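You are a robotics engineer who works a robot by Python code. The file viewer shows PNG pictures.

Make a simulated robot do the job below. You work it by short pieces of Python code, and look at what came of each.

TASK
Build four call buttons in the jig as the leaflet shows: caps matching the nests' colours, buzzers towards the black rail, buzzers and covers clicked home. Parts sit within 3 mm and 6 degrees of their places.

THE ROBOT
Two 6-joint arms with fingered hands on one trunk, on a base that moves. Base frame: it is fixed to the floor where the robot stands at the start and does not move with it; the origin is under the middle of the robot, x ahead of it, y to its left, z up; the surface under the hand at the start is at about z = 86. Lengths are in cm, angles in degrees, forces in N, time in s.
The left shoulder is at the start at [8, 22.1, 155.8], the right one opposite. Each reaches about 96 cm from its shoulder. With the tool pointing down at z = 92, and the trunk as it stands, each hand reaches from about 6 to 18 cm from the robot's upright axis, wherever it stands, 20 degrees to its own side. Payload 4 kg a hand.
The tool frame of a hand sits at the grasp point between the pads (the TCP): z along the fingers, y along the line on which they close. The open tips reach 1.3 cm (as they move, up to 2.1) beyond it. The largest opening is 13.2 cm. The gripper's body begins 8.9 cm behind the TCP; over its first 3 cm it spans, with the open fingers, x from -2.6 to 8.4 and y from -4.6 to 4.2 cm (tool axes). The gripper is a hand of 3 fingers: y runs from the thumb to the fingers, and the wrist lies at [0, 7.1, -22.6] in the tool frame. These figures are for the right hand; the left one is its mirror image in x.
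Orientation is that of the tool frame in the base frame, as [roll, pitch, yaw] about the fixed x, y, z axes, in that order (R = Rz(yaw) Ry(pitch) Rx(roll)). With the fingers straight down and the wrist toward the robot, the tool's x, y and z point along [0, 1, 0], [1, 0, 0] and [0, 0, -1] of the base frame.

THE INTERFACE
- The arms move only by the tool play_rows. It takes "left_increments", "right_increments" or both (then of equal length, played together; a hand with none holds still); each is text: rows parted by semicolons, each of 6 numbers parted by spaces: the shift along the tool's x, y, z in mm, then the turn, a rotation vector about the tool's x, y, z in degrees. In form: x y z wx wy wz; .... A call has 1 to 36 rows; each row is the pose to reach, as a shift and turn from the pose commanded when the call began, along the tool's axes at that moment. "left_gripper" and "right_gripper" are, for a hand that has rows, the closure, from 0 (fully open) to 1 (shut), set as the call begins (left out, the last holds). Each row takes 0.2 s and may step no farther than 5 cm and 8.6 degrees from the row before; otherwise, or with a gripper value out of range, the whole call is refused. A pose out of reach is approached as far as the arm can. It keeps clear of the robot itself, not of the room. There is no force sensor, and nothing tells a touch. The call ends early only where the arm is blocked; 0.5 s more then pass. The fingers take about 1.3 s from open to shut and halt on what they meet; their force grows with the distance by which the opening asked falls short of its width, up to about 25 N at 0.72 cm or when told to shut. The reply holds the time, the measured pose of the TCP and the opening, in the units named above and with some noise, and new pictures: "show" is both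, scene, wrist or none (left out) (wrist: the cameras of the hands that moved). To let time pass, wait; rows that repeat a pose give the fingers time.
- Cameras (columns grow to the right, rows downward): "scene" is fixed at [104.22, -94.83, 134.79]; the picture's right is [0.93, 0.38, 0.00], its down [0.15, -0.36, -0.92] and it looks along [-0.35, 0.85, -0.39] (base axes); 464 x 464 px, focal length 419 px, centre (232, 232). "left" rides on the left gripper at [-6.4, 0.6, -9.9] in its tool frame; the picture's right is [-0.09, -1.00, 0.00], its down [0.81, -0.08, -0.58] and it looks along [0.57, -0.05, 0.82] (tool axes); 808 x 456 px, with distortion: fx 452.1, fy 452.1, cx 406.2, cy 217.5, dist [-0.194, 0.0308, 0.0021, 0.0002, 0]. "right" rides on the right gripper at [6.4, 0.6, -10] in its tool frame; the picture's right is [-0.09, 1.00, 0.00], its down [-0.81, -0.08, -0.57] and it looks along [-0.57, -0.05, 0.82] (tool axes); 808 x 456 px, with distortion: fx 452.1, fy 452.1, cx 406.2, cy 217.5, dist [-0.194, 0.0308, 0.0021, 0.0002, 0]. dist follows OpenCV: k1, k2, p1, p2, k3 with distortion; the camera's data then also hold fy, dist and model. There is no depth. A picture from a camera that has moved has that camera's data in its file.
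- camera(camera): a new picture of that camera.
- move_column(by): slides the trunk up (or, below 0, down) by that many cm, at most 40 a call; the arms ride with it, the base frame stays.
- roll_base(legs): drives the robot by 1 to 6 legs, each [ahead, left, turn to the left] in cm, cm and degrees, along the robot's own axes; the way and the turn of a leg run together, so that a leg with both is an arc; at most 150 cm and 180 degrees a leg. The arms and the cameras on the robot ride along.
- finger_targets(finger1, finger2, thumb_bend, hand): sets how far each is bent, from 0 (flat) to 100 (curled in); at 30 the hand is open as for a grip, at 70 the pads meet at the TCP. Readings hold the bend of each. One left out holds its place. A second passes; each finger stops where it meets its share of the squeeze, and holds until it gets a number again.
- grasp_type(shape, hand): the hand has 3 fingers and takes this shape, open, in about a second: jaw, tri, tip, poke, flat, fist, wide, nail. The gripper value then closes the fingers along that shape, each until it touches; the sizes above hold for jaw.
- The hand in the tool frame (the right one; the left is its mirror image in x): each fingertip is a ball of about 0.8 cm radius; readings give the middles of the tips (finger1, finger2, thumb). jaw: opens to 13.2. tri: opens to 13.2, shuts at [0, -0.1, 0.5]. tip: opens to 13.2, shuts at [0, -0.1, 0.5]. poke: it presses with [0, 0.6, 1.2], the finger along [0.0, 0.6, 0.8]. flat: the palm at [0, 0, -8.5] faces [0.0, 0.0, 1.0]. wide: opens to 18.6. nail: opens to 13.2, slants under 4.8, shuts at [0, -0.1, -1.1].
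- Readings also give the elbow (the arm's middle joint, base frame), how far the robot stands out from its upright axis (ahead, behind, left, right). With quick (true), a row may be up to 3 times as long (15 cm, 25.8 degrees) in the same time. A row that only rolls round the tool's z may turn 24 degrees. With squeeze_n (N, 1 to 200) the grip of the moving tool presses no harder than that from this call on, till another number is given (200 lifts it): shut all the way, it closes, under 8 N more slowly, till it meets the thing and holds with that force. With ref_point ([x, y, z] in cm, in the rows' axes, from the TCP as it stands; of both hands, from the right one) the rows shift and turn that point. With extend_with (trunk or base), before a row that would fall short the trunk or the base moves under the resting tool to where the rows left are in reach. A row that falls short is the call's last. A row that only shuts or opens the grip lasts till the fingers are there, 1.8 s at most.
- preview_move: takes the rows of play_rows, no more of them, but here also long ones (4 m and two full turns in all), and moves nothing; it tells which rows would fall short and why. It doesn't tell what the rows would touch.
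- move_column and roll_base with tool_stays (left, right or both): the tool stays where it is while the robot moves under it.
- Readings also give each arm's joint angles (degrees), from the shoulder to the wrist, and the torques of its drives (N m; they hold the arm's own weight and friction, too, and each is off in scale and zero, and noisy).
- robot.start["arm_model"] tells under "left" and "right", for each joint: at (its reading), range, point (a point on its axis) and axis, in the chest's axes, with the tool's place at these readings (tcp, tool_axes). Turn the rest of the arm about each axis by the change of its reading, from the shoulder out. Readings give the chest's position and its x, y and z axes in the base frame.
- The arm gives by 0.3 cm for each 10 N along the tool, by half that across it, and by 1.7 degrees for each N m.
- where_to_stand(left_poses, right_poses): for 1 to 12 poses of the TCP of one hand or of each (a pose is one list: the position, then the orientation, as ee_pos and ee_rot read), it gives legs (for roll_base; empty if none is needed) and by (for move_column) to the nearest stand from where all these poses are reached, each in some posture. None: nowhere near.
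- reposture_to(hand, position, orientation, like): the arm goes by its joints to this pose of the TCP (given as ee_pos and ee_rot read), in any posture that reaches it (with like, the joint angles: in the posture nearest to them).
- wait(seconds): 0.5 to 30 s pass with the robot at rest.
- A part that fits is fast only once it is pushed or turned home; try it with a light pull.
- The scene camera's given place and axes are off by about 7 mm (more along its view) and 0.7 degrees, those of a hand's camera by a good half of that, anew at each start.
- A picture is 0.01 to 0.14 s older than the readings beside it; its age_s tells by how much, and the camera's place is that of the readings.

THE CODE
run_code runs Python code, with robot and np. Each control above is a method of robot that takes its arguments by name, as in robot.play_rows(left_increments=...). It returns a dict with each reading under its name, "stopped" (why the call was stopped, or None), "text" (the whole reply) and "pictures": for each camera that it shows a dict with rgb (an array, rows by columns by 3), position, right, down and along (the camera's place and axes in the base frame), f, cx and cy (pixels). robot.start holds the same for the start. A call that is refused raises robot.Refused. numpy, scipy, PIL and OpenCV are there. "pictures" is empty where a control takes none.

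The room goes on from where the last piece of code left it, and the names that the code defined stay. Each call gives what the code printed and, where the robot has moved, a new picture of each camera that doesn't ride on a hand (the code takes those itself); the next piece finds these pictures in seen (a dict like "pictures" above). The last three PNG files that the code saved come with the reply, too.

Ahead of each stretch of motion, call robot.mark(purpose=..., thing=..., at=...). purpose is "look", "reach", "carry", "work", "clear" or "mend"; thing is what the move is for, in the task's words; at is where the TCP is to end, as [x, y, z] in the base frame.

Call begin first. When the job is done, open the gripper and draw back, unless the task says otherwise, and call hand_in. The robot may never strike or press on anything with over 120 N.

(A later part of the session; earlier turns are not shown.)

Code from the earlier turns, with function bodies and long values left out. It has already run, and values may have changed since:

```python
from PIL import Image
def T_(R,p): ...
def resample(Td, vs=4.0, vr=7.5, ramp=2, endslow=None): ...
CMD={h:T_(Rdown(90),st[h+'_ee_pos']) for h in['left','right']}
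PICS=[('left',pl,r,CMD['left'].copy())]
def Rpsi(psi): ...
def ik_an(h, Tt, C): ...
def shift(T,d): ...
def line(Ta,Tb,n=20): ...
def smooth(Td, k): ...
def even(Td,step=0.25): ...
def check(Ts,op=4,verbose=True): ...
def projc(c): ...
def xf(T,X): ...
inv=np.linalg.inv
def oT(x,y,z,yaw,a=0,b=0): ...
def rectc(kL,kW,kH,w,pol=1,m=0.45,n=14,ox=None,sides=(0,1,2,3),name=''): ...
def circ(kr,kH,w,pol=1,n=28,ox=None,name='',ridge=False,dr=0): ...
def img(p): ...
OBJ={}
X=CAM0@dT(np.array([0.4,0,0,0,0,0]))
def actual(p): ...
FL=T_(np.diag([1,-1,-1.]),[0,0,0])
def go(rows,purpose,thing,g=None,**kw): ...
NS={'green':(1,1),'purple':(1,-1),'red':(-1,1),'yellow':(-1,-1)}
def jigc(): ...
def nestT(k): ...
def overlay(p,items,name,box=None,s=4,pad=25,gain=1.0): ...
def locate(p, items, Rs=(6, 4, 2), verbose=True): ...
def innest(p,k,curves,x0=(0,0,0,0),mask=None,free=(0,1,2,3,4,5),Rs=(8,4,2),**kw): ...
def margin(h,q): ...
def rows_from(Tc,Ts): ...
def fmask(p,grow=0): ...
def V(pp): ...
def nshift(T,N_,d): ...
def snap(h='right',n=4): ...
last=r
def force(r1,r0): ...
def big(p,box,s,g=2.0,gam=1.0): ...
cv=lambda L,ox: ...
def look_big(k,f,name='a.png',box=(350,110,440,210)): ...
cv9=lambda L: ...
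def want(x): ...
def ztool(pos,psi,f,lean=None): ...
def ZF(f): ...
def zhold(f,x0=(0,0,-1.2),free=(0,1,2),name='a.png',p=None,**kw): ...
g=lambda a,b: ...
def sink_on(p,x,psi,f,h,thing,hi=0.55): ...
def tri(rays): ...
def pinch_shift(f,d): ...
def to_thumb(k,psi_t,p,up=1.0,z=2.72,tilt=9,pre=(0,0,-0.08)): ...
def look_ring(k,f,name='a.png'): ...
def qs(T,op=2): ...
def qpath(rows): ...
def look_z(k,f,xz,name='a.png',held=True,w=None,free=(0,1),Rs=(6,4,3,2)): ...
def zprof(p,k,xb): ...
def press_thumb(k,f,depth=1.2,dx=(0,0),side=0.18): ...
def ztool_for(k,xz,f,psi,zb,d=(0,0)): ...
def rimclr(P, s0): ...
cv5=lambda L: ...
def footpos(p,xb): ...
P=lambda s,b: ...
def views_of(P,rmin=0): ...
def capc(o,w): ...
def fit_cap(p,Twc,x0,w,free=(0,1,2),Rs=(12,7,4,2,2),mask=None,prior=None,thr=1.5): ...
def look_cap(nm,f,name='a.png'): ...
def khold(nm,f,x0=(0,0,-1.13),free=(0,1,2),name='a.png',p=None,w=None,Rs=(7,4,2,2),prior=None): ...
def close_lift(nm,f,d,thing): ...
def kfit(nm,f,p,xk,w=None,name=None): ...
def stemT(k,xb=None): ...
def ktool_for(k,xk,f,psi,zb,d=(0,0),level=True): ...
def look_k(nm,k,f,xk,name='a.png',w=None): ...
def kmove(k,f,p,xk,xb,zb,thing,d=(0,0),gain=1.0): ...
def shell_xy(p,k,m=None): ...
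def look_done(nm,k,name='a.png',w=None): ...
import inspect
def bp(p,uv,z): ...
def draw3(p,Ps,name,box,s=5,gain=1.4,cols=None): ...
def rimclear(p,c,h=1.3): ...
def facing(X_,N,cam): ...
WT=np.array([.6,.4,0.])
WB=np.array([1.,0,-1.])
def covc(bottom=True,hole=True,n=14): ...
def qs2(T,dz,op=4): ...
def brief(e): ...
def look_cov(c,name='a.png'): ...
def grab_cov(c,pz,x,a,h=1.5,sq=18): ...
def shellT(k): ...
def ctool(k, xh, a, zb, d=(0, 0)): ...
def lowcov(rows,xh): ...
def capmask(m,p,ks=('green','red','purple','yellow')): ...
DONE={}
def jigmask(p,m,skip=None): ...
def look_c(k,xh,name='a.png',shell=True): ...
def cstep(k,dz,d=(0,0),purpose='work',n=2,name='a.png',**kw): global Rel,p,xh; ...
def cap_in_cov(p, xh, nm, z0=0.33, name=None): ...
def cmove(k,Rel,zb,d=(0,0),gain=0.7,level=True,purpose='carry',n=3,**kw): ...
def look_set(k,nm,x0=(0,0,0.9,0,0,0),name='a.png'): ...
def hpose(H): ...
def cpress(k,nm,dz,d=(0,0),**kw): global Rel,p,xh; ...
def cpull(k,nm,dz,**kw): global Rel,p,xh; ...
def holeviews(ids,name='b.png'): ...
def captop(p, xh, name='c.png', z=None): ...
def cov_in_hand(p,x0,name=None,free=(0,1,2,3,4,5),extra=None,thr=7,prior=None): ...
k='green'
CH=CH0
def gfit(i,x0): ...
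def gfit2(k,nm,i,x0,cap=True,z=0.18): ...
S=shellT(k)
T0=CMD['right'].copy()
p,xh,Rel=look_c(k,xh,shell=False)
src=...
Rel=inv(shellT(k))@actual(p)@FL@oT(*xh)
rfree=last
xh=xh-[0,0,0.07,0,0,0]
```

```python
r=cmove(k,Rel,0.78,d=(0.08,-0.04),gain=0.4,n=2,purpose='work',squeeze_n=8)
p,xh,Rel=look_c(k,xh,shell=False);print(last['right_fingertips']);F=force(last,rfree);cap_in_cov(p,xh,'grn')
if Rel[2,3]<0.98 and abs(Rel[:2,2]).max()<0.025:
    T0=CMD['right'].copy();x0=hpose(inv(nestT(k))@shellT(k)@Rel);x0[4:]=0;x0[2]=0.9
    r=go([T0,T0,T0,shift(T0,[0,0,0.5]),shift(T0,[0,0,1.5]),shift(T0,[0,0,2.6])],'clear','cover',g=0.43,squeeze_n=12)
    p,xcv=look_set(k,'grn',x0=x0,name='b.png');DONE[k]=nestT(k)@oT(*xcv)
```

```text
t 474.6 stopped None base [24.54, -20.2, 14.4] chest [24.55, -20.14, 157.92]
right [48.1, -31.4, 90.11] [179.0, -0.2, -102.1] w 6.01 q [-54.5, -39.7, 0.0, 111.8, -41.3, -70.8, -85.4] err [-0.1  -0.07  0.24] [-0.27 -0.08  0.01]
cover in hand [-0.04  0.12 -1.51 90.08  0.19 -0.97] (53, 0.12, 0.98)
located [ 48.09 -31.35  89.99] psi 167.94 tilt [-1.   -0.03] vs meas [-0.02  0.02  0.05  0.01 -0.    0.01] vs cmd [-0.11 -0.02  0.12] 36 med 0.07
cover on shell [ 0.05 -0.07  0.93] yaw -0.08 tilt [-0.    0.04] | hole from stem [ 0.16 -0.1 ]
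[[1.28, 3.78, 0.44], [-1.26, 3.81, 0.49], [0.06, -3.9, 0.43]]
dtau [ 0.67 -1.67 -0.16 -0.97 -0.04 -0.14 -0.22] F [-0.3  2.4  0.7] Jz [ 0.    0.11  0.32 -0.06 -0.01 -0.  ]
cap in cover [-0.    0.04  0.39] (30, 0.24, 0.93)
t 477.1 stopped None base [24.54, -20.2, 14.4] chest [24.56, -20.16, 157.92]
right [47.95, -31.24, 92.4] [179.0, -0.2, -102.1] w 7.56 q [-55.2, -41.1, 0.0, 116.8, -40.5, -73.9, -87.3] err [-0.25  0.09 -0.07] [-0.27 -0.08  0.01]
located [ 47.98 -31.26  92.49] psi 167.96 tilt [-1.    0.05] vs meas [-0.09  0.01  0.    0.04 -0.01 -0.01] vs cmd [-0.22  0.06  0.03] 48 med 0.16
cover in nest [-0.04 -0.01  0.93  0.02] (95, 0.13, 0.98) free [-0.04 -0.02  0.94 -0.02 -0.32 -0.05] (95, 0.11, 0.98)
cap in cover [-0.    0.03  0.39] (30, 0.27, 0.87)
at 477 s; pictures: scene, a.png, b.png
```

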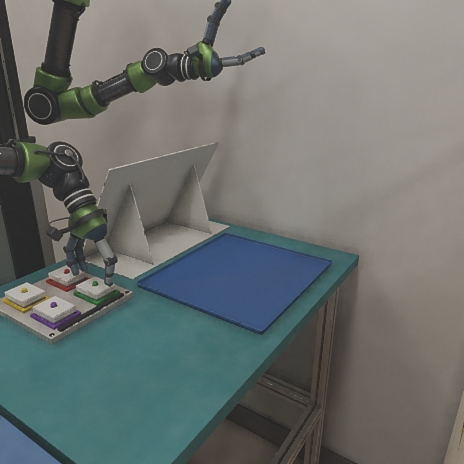

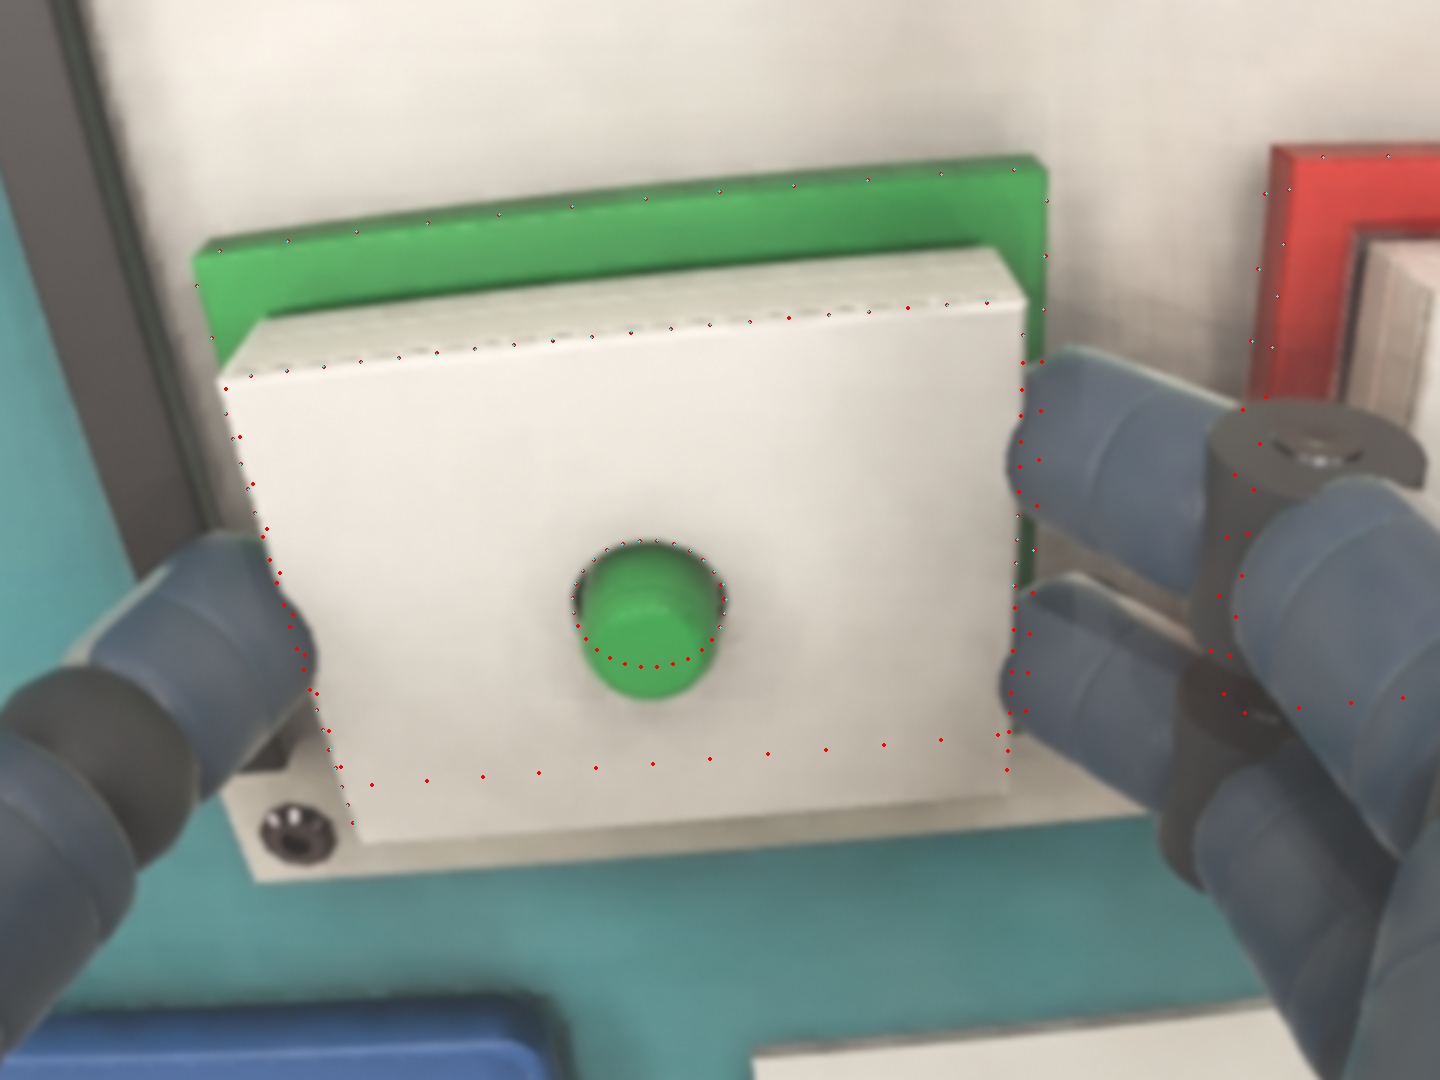

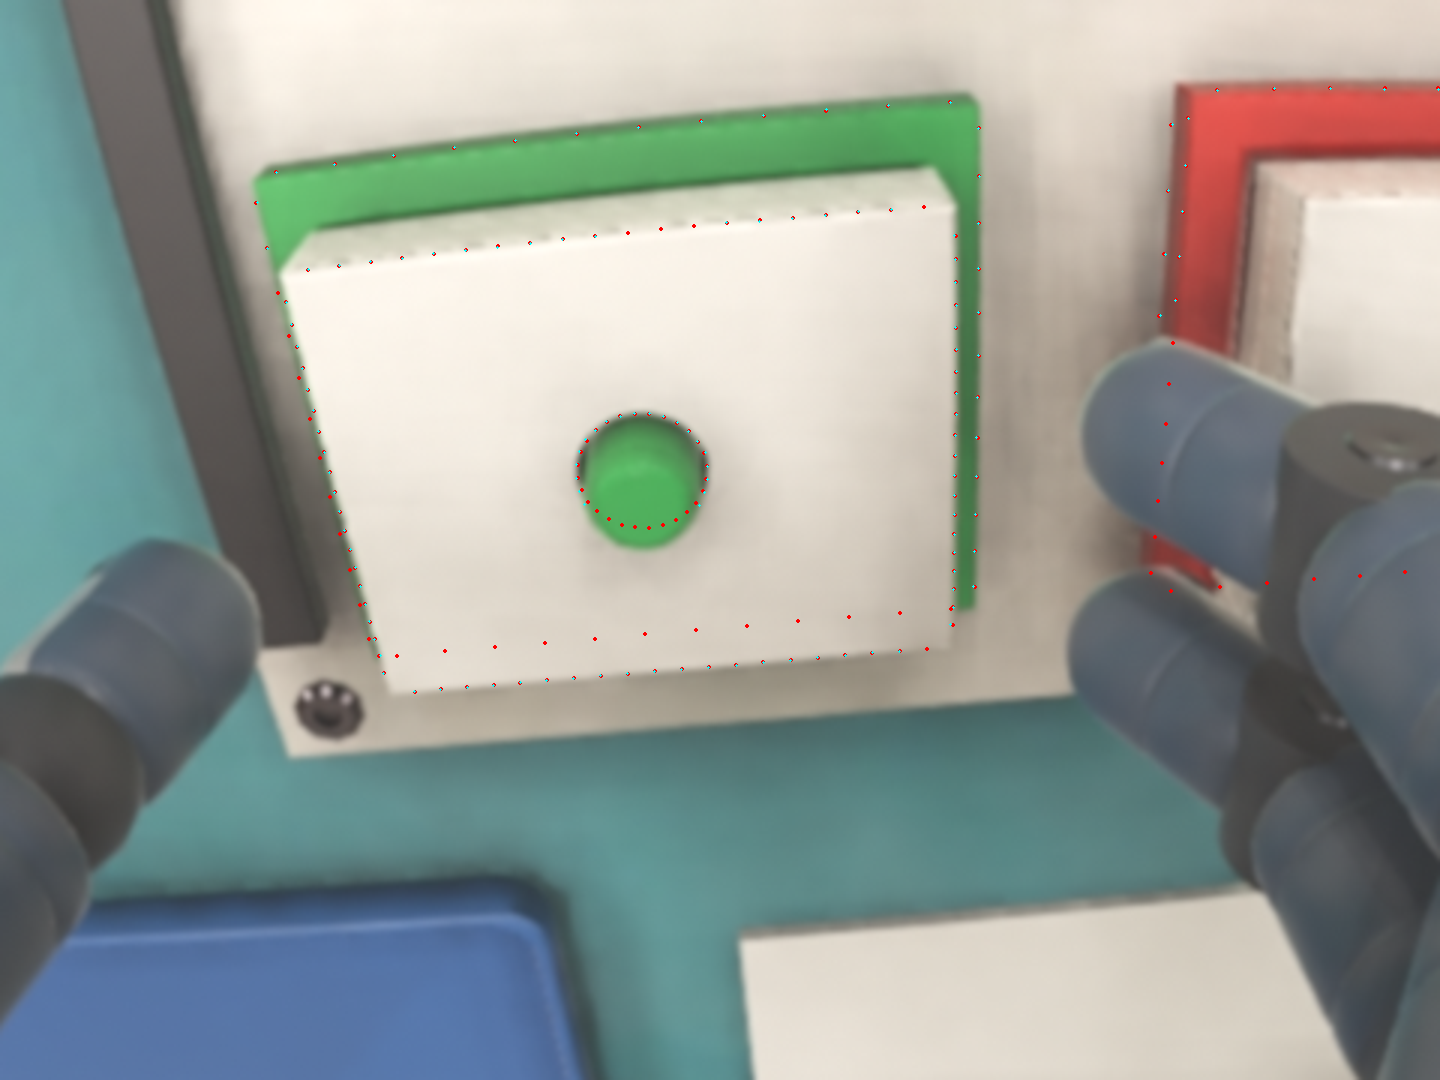

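```python
jc=np.mean([nestT(k_)[:3,3] for k_ in NS],0)
for pos,ps in(((47,-40,105),150),((48,-40,105),135),((46,-38,106),160),((49,-40,104),120)):
    T=T_(Rpsi(ps),pos);print(pos,ps,qs(T,7.5),[projc(xf(inv(T@X),nestT(k_)[:3,3]+[0,0,2.2]))[0].round().tolist() for k_ in NS])
Tb=T_(Rpsi(135),(48,-40,105));T0=CMD['right'].copy()
Td=smooth(even(line(T0,shift(T0,[0,-1,4]),10)+line(shift(T0,[0,-1,4]),Tb,20)),8);rows=resample(Td,vs=3.0,vr=8.0,ramp=1);ok=check(rows,7.5);print(ok,[qs(T,7.5) for T in rows])
print(robot.preview_move(right_increments=rows_from(CMD['right'],rows))['text'][:200])
```

```text
(47, -40, 105) 150 m  5 c14.4 J1  -31 J2  -56 J6  -77 J7  -98 [[461.0, 174.0], [398.0, 23.0], [612.0, 121.0], [574.0, -43.0]]
(48, -40, 105) 135 m  6 c12.5 J1  -27 J2  -51 J6  -87 J7  -92 [[504.0, 145.0], [402.0, 10.0], [645.0, 55.0], [559.0, -102.0]]
(46, -38, 106) 160 m  4 c13.7 J1  -52 J2  -57 J6  -85 J7  -90 [[412.0, 155.0], [371.0, -4.0], [565.0, 125.0], [551.0, -41.0]]
(49, -40, 104) 120 m  9 c11.2 J1  -22 J2  -46 J6  -96 J7  -86 [[541.0, 110.0], [398.0, -4.0], [666.0, -22.0], [527.0, -162.0]]
rows 7 joint margin 6.4 stand clear 6.2 max dq [7. 2. 0. 5. 0. 4. 2.] tilt 1 
 low z [ 92.5  95.   97.2  99.1 100.9 102.8 103.7] 
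 q end [-27. -51.   0. 141. -40. -87. -92.]
True ['m 24 c 6.2 J1  -53 J2  -42 J6  -74 J7  -90', 'm 22 c 7.3 J1  -51 J2  -44 J6  -76 J7  -92', 'm 19 c 9.0 J1  -48 J2  -46 J6  -79 J7  -91', 'm 15 c10.3 J1  -44 J2  -48 J6  -83 J7  -90', 'm 11 c11.2 J1  -38 J2  -50 J6  -85 J7  -90', 'm  8 c12.1 J1  -31 J2  -51 J6  -87 J7  -91', 'm  6 c12.5 J1  -27 J2  -51 J6  -87 J7  -92']
every row is in reach
right fingertips at the last pose, as now bent (base frame): [[43.8, -37.6, 104.4], [45.5, -35.9, 104.4], [51.1, -43.2, 104.6]]
at 477 s; pictures: scene
```

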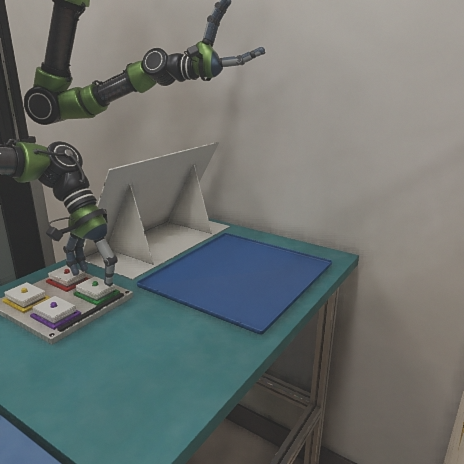

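```python
best=[]
for X_ in(40,42,44,46,48):
 for Y_ in(-42,-44,-46,-48):
  for Z_ in(101,103,105):
   for ps in(110,120,130,140,150):
    T=T_(Rpsi(ps),(X_,Y_,Z_));q=ik_an('right',T,CH)
    if q is None or margin('right',q)<5 or q[0]>8 or q[0]<-70:continue
    U=np.array([projc(xf(inv(T@X),nestT(k_)[:3,3]+[0,0,2.2]))[0] for k_ in NS])
    sc=min(U[:,1].min(),456-U[:,1].max(),U[:,0].min()-200,640-U[:,0].max());best.append((round(sc),X_,Y_,Z_,ps,round(margin('right',q)),round(q[0])))
best.sort(reverse=True);print(best[:6])
_,X_,Y_,Z_,ps,_,_=best[0]
Tb=T_(Rpsi(ps),(X_,Y_,Z_));T0=CMD['right'].copy()
Td=smooth(even(line(T0,shift(T0,[0,-1,4]),10)+line(shift(T0,[0,-1,4]),Tb,20)),8);rows=resample(Td,vs=3.0,vr=8.0,ramp=1);ok=check(rows,7.5);print(ok,[qs(T,7.5) for T in rows])
assert ok and all(ik_an('right',T,CH)[0]<10 for T in rows)
r=go(rows,'clear','call buttons',g=0.0)
p=snap(n=8);Image.fromarray(np.clip(img(p),0,255).astype(np.uint8)).resize((1616,912),Image.BICUBIC).save('a.png')
```

```text
[(34, 44, -42, 101, 150, 6, -61), (6, 46, -42, 101, 150, 8, -16), (5, 46, -42, 103, 150, 7, -16), (4, 44, -42, 101, 140, 8, -52), (-2, 46, -42, 105, 150, 5, -16), (-2, 44, -42, 103, 140, 7, -52)]
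rows 7 joint margin 5.7 stand clear 6.2 max dq [4. 4. 0. 5. 1. 3. 6.] tilt 1 
 low z [92.4 94.8 96.2 97.2 98.2 99.2 99.7] 
 q end [-61. -60.   0. 135. -38. -88. -68.]
True ['m 24 c 6.2 J1  -53 J2  -42 J6  -74 J7  -90', 'm 22 c 7.3 J1  -52 J2  -44 J6  -75 J7  -92', 'm 18 c 9.4 J1  -52 J2  -48 J6  -78 J7  -89', 'm 15 c11.5 J1  -53 J2  -51 J6  -80 J7  -85', 'm 11 c13.7 J1  -55 J2  -55 J6  -82 J7  -80', 'm  8 c15.9 J1  -57 J2  -58 J6  -85 J7  -73', 'm  6 c17.0 J1  -61 J2  -60 J6  -88 J7  -68']
t 479.2 stopped None base [24.55, -20.2, 14.4] chest [24.57, -20.14, 158.15]
right [43.98, -42.17, 101.17] [-179.9, 0.0, -119.9] w 13.2 q [-77.6, -61.0, 0.0, 135.4, -33.4, -97.1, -55.3] err [-0.02 -0.17  0.17] [ 0.1 -0.  -0.1]
at 479 s; pictures: scene, a.png
```

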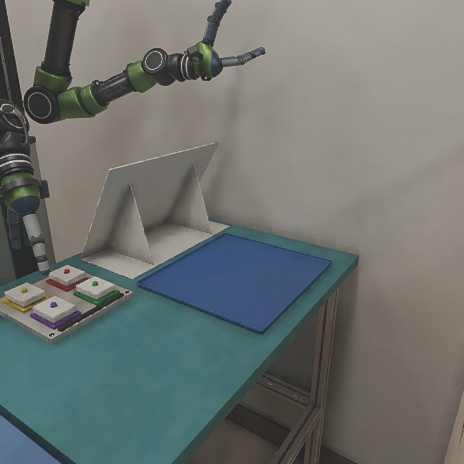

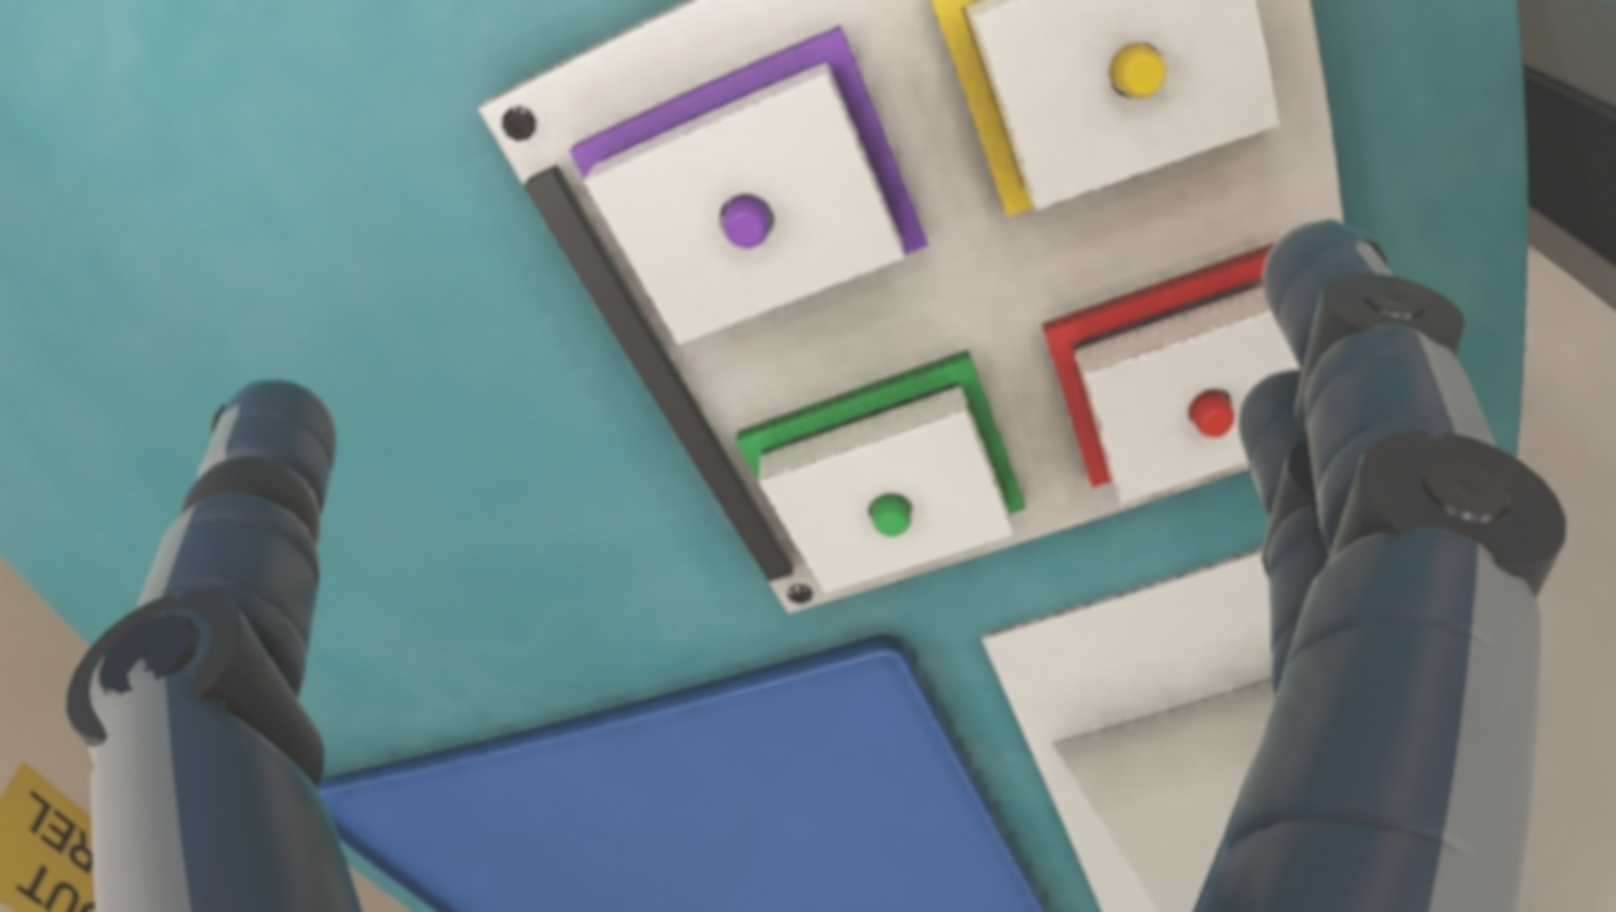

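```python
m=fmask(p,2)
locate(p,[(oT(*OBJ['jig']),jigc(),jigmask(p,m.copy()))],Rs=(10,6,4,2))
for k_ in NS:
    x0=hpose(inv(nestT(k_))@DONE[k_]);x_,it,q_=innest(p,k_,covc(False,n=20),x0=x0,mask=m,free=(0,1,2,3),Rs=(4,3,2),thr=5);print(k_,x_[:4],q_)
s0=robot.start['pictures']['scene']['rgb'];s1=robot.camera(camera='scene')['pictures']['scene']['rgb']
W=Image.new('RGB',(1856,928));W.paste(Image.fromarray(np.array(s0,np.uint8)).resize((928,928),Image.BICUBIC),(0,0));W.paste(Image.fromarray(np.array(s1,np.uint8)).resize((928,928),Image.BICUBIC),(928,0));W.save('a.png')
```

```text
located [ 44.01 -42.15 101.24] psi 150.10 tilt [ 0.02 -0.06] vs meas [-0.12  0.04  0.01  0.02 -0.01 -0.02] vs cmd [ 0.01 -0.15  0.24] 98 med 0.12
green [-0.06 -0.04  0.98  0.23] (98, 0.21, 0.91)
purple [  -0.05   -0.06    1.07 -179.77] (102, 0.38, 0.98)
red [ 0.14 -0.55  1.89  0.47] (68, 0.28, 0.91)
yellow [  0.05  -0.13   1.18 180.09] (73, 0.16, 0.88)
at 479 s; pictures: a.png
```

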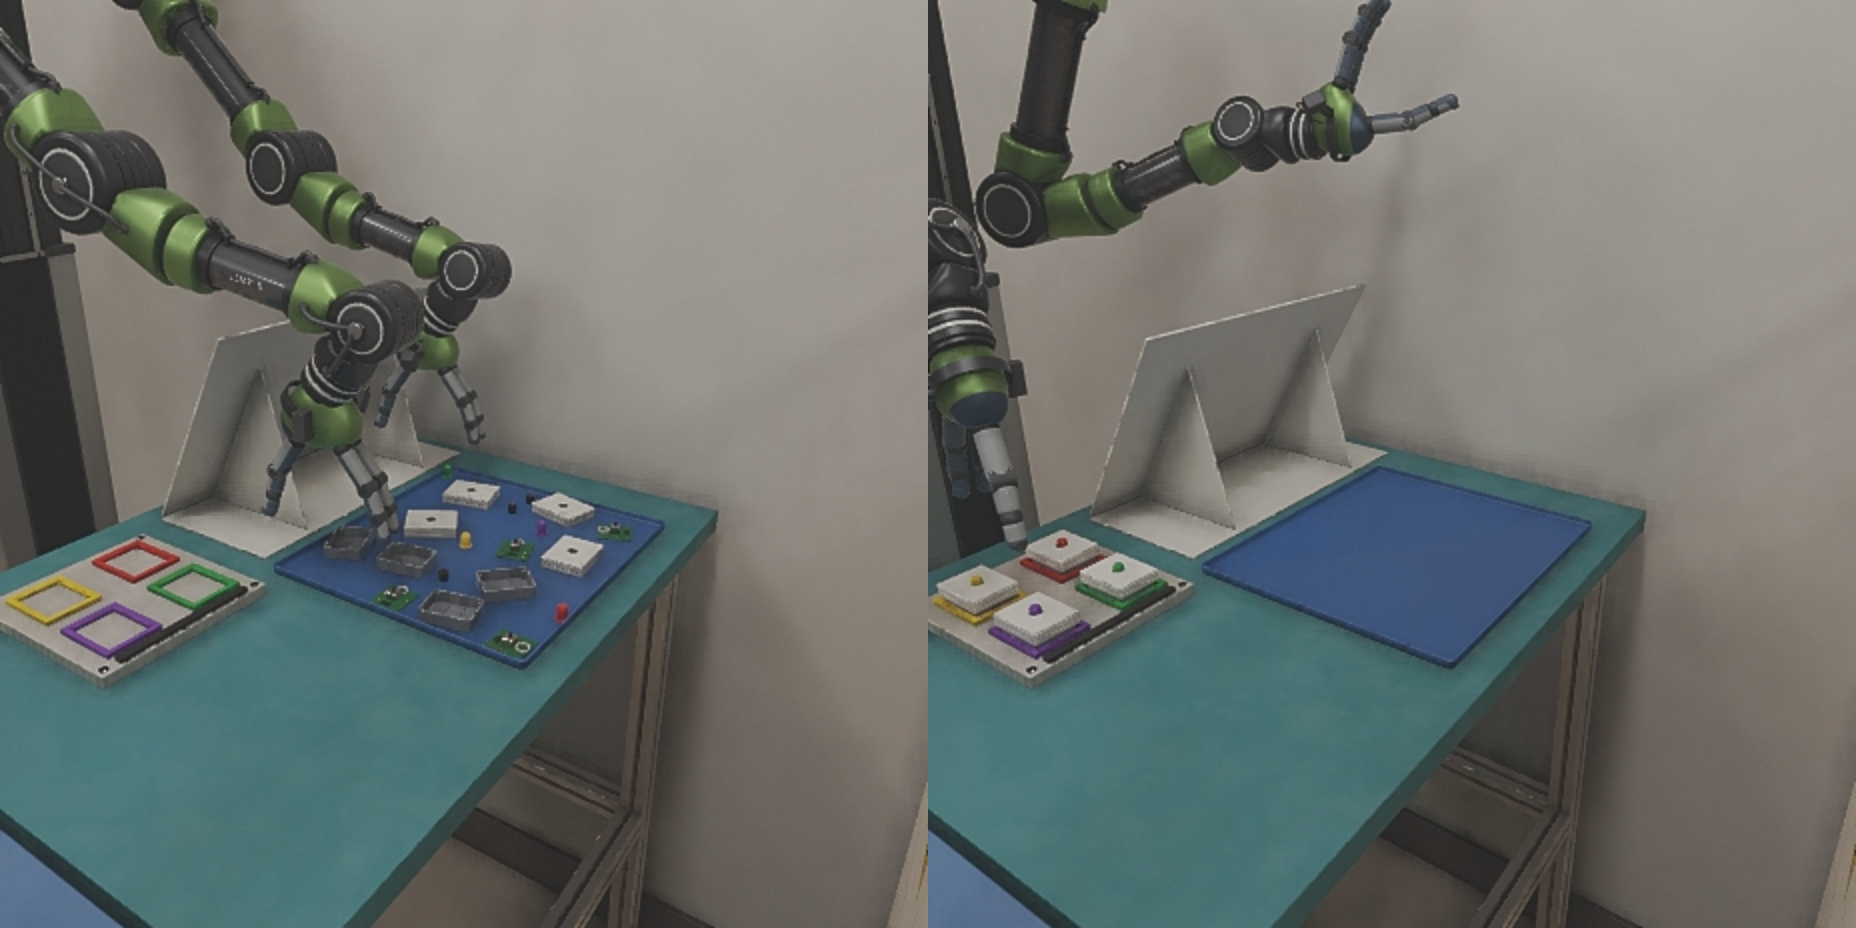

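```python
its=[]
for k_ in NS:
    x0=hpose(inv(nestT(k_))@DONE[k_]);x_,it,q_=innest(p,k_,covc(False,n=20),x0=x0,mask=m,free=(0,1,3),Rs=(3,2),thr=5);print(k_,'was',x0[:4],'now (z fixed)',x_[[0,1,3]],q_)
    its.append((inv(V(p))@DONE[k_],rectc('cL','cW','cH',WT,1,m=0.1,n=16)+[dict(c_,vis=facing) for c_ in rectc('cL','cW','zero',WB,1,m=0.1,n=16)]+circ('cr','cH',WT),None))
overlay(p,its,'a.png',box=(270,0,680,320),s=4,gain=1.1)
# the red cover from the side, in the last close picture at the green nest
q=PICS[-2][1];overlay(q,[(inv(V(q))@DONE['red'],its[0][1],None)],'b.png',box=(540,0,808,240),s=5,gain=1.1)
```

```text
green was [-0.04 -0.01  0.93  0.02] now (z fixed) [-0.04  0.    0.19] (101, 0.17, 0.85)
purple was [   0.06   -0.05    0.89 -179.85] now (z fixed) [   0.02   -0.01 -179.85] (103, 0.2, 0.78)
red was [-0.07  0.05  0.89 -0.12] now (z fixed) [0.04 0.15 0.48] (63, 0.25, 0.76)
yellow was [  0.02  -0.07   0.89 179.92] now (z fixed) [ -0.06  -0.   180.19] (74, 0.34, 0.69)
at 479 s; pictures: a.png, b.png
```

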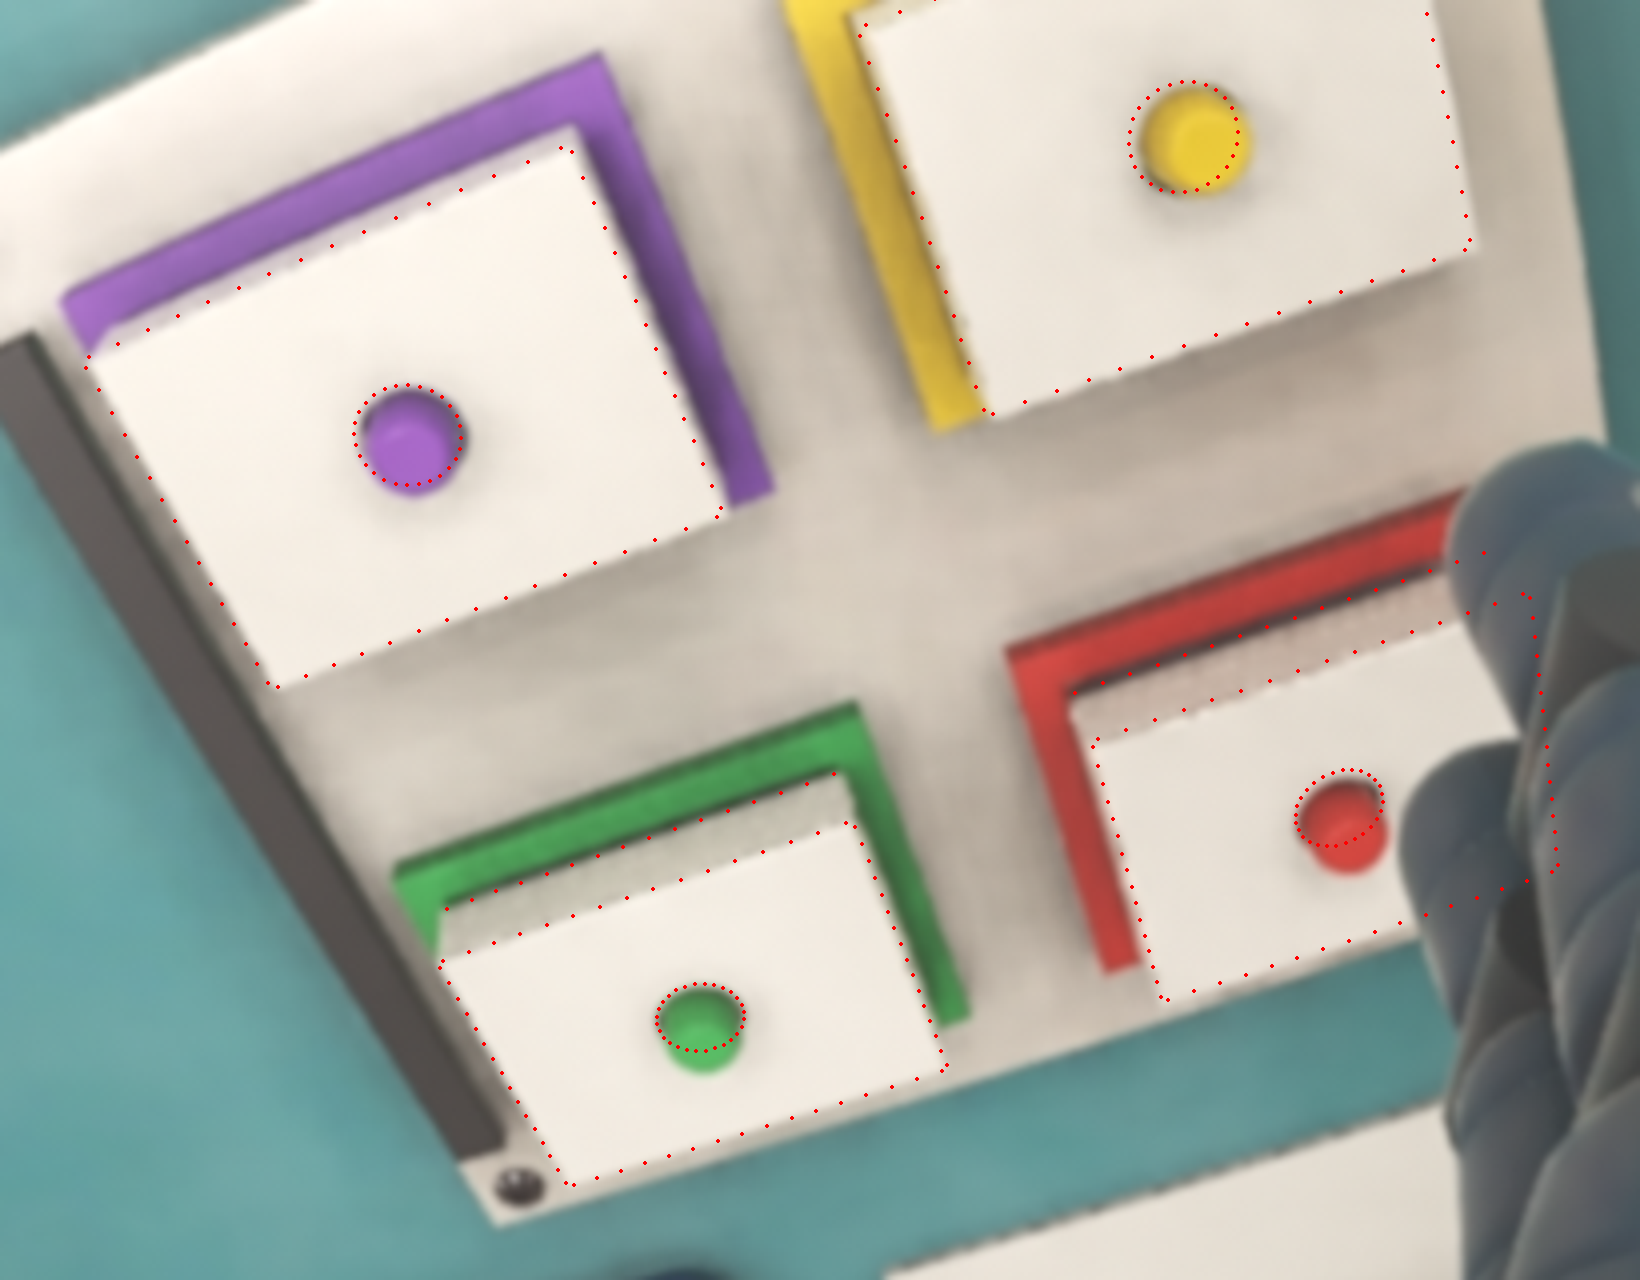

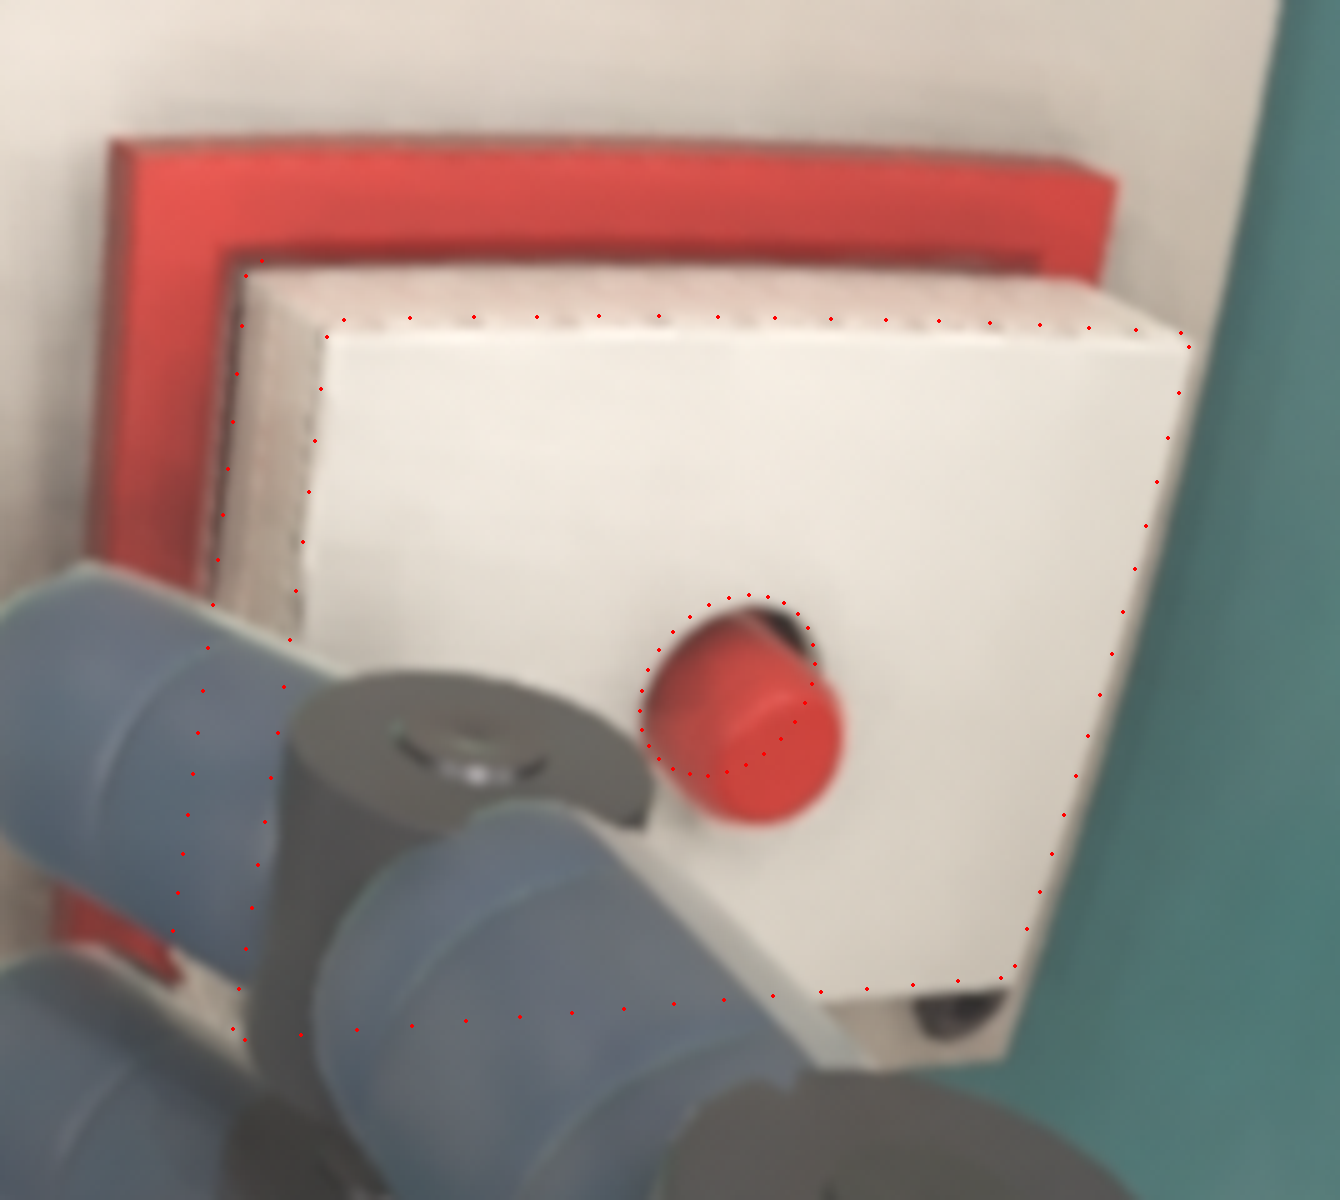

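```python
from PIL import Image
r = robot.camera(camera="scene")
Image.fromarray(r["pictures"]["scene"]["rgb"]).resize((928,928), Image.LANCZOS).save("final_scene.png")
r2 = robot.camera(camera="right")
Image.fromarray(r2["pictures"]["right"]["rgb"]).resize((1616,912), Image.LANCZOS).save("final_right.png")
print(r2["text"][:1500])
```

```text
taken
at 479 s; pictures: final_scene.png, final_right.png
```

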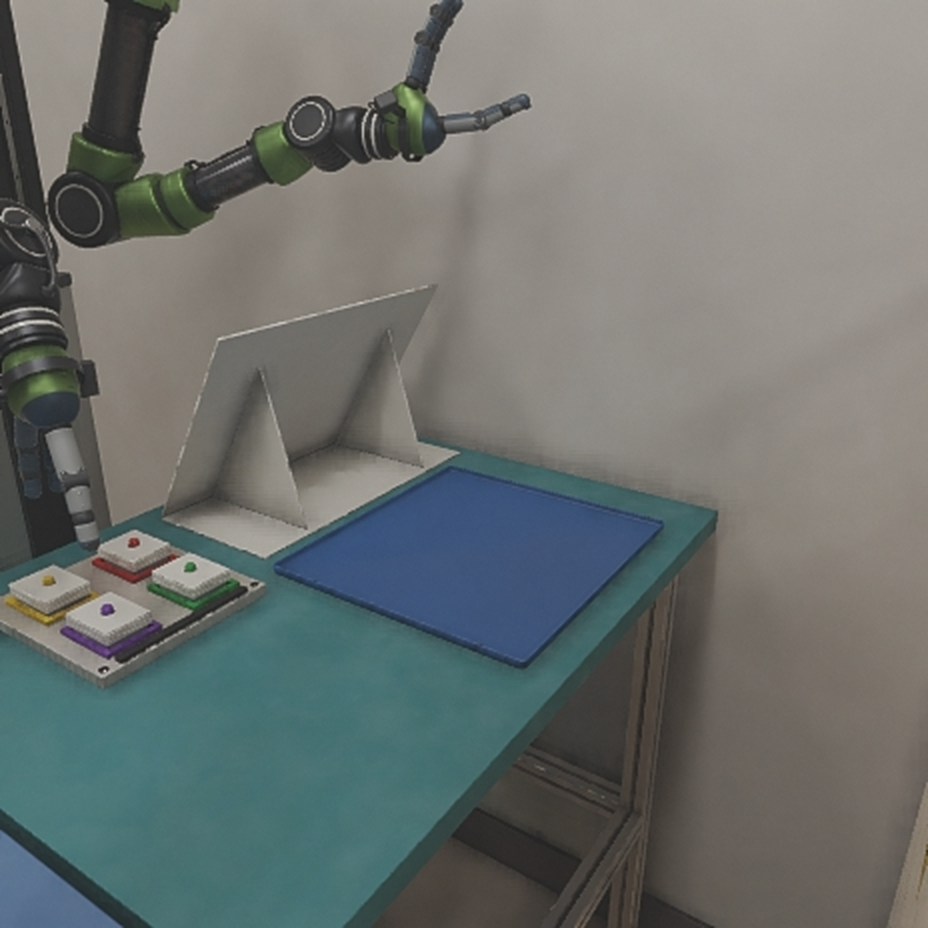

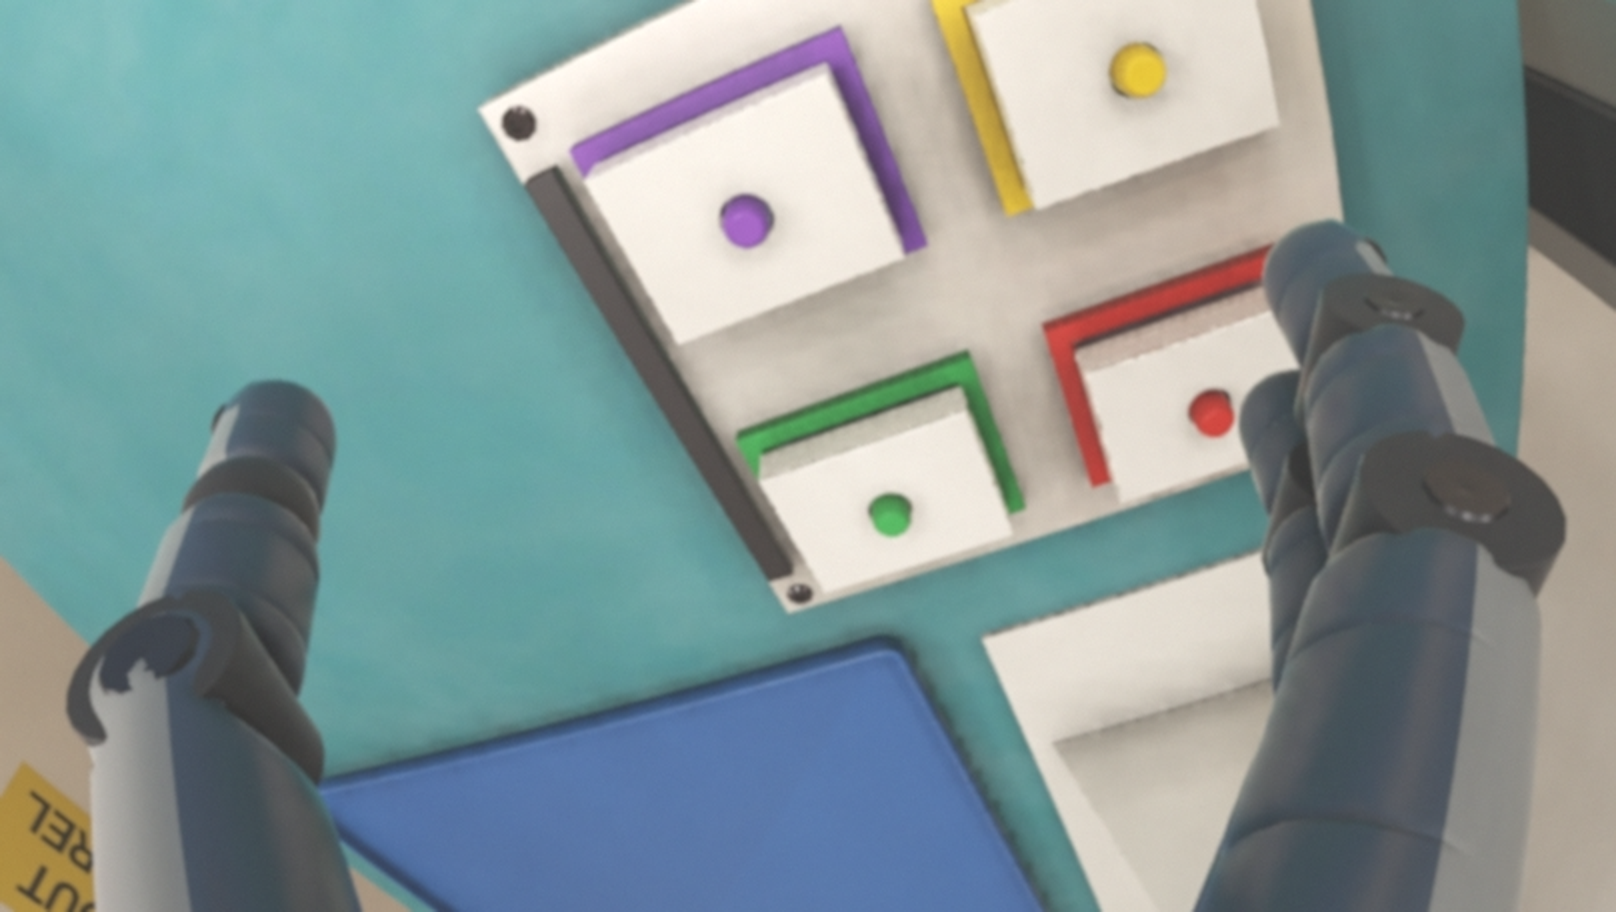

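Request:
hand_in()

```text
Handed in.
```

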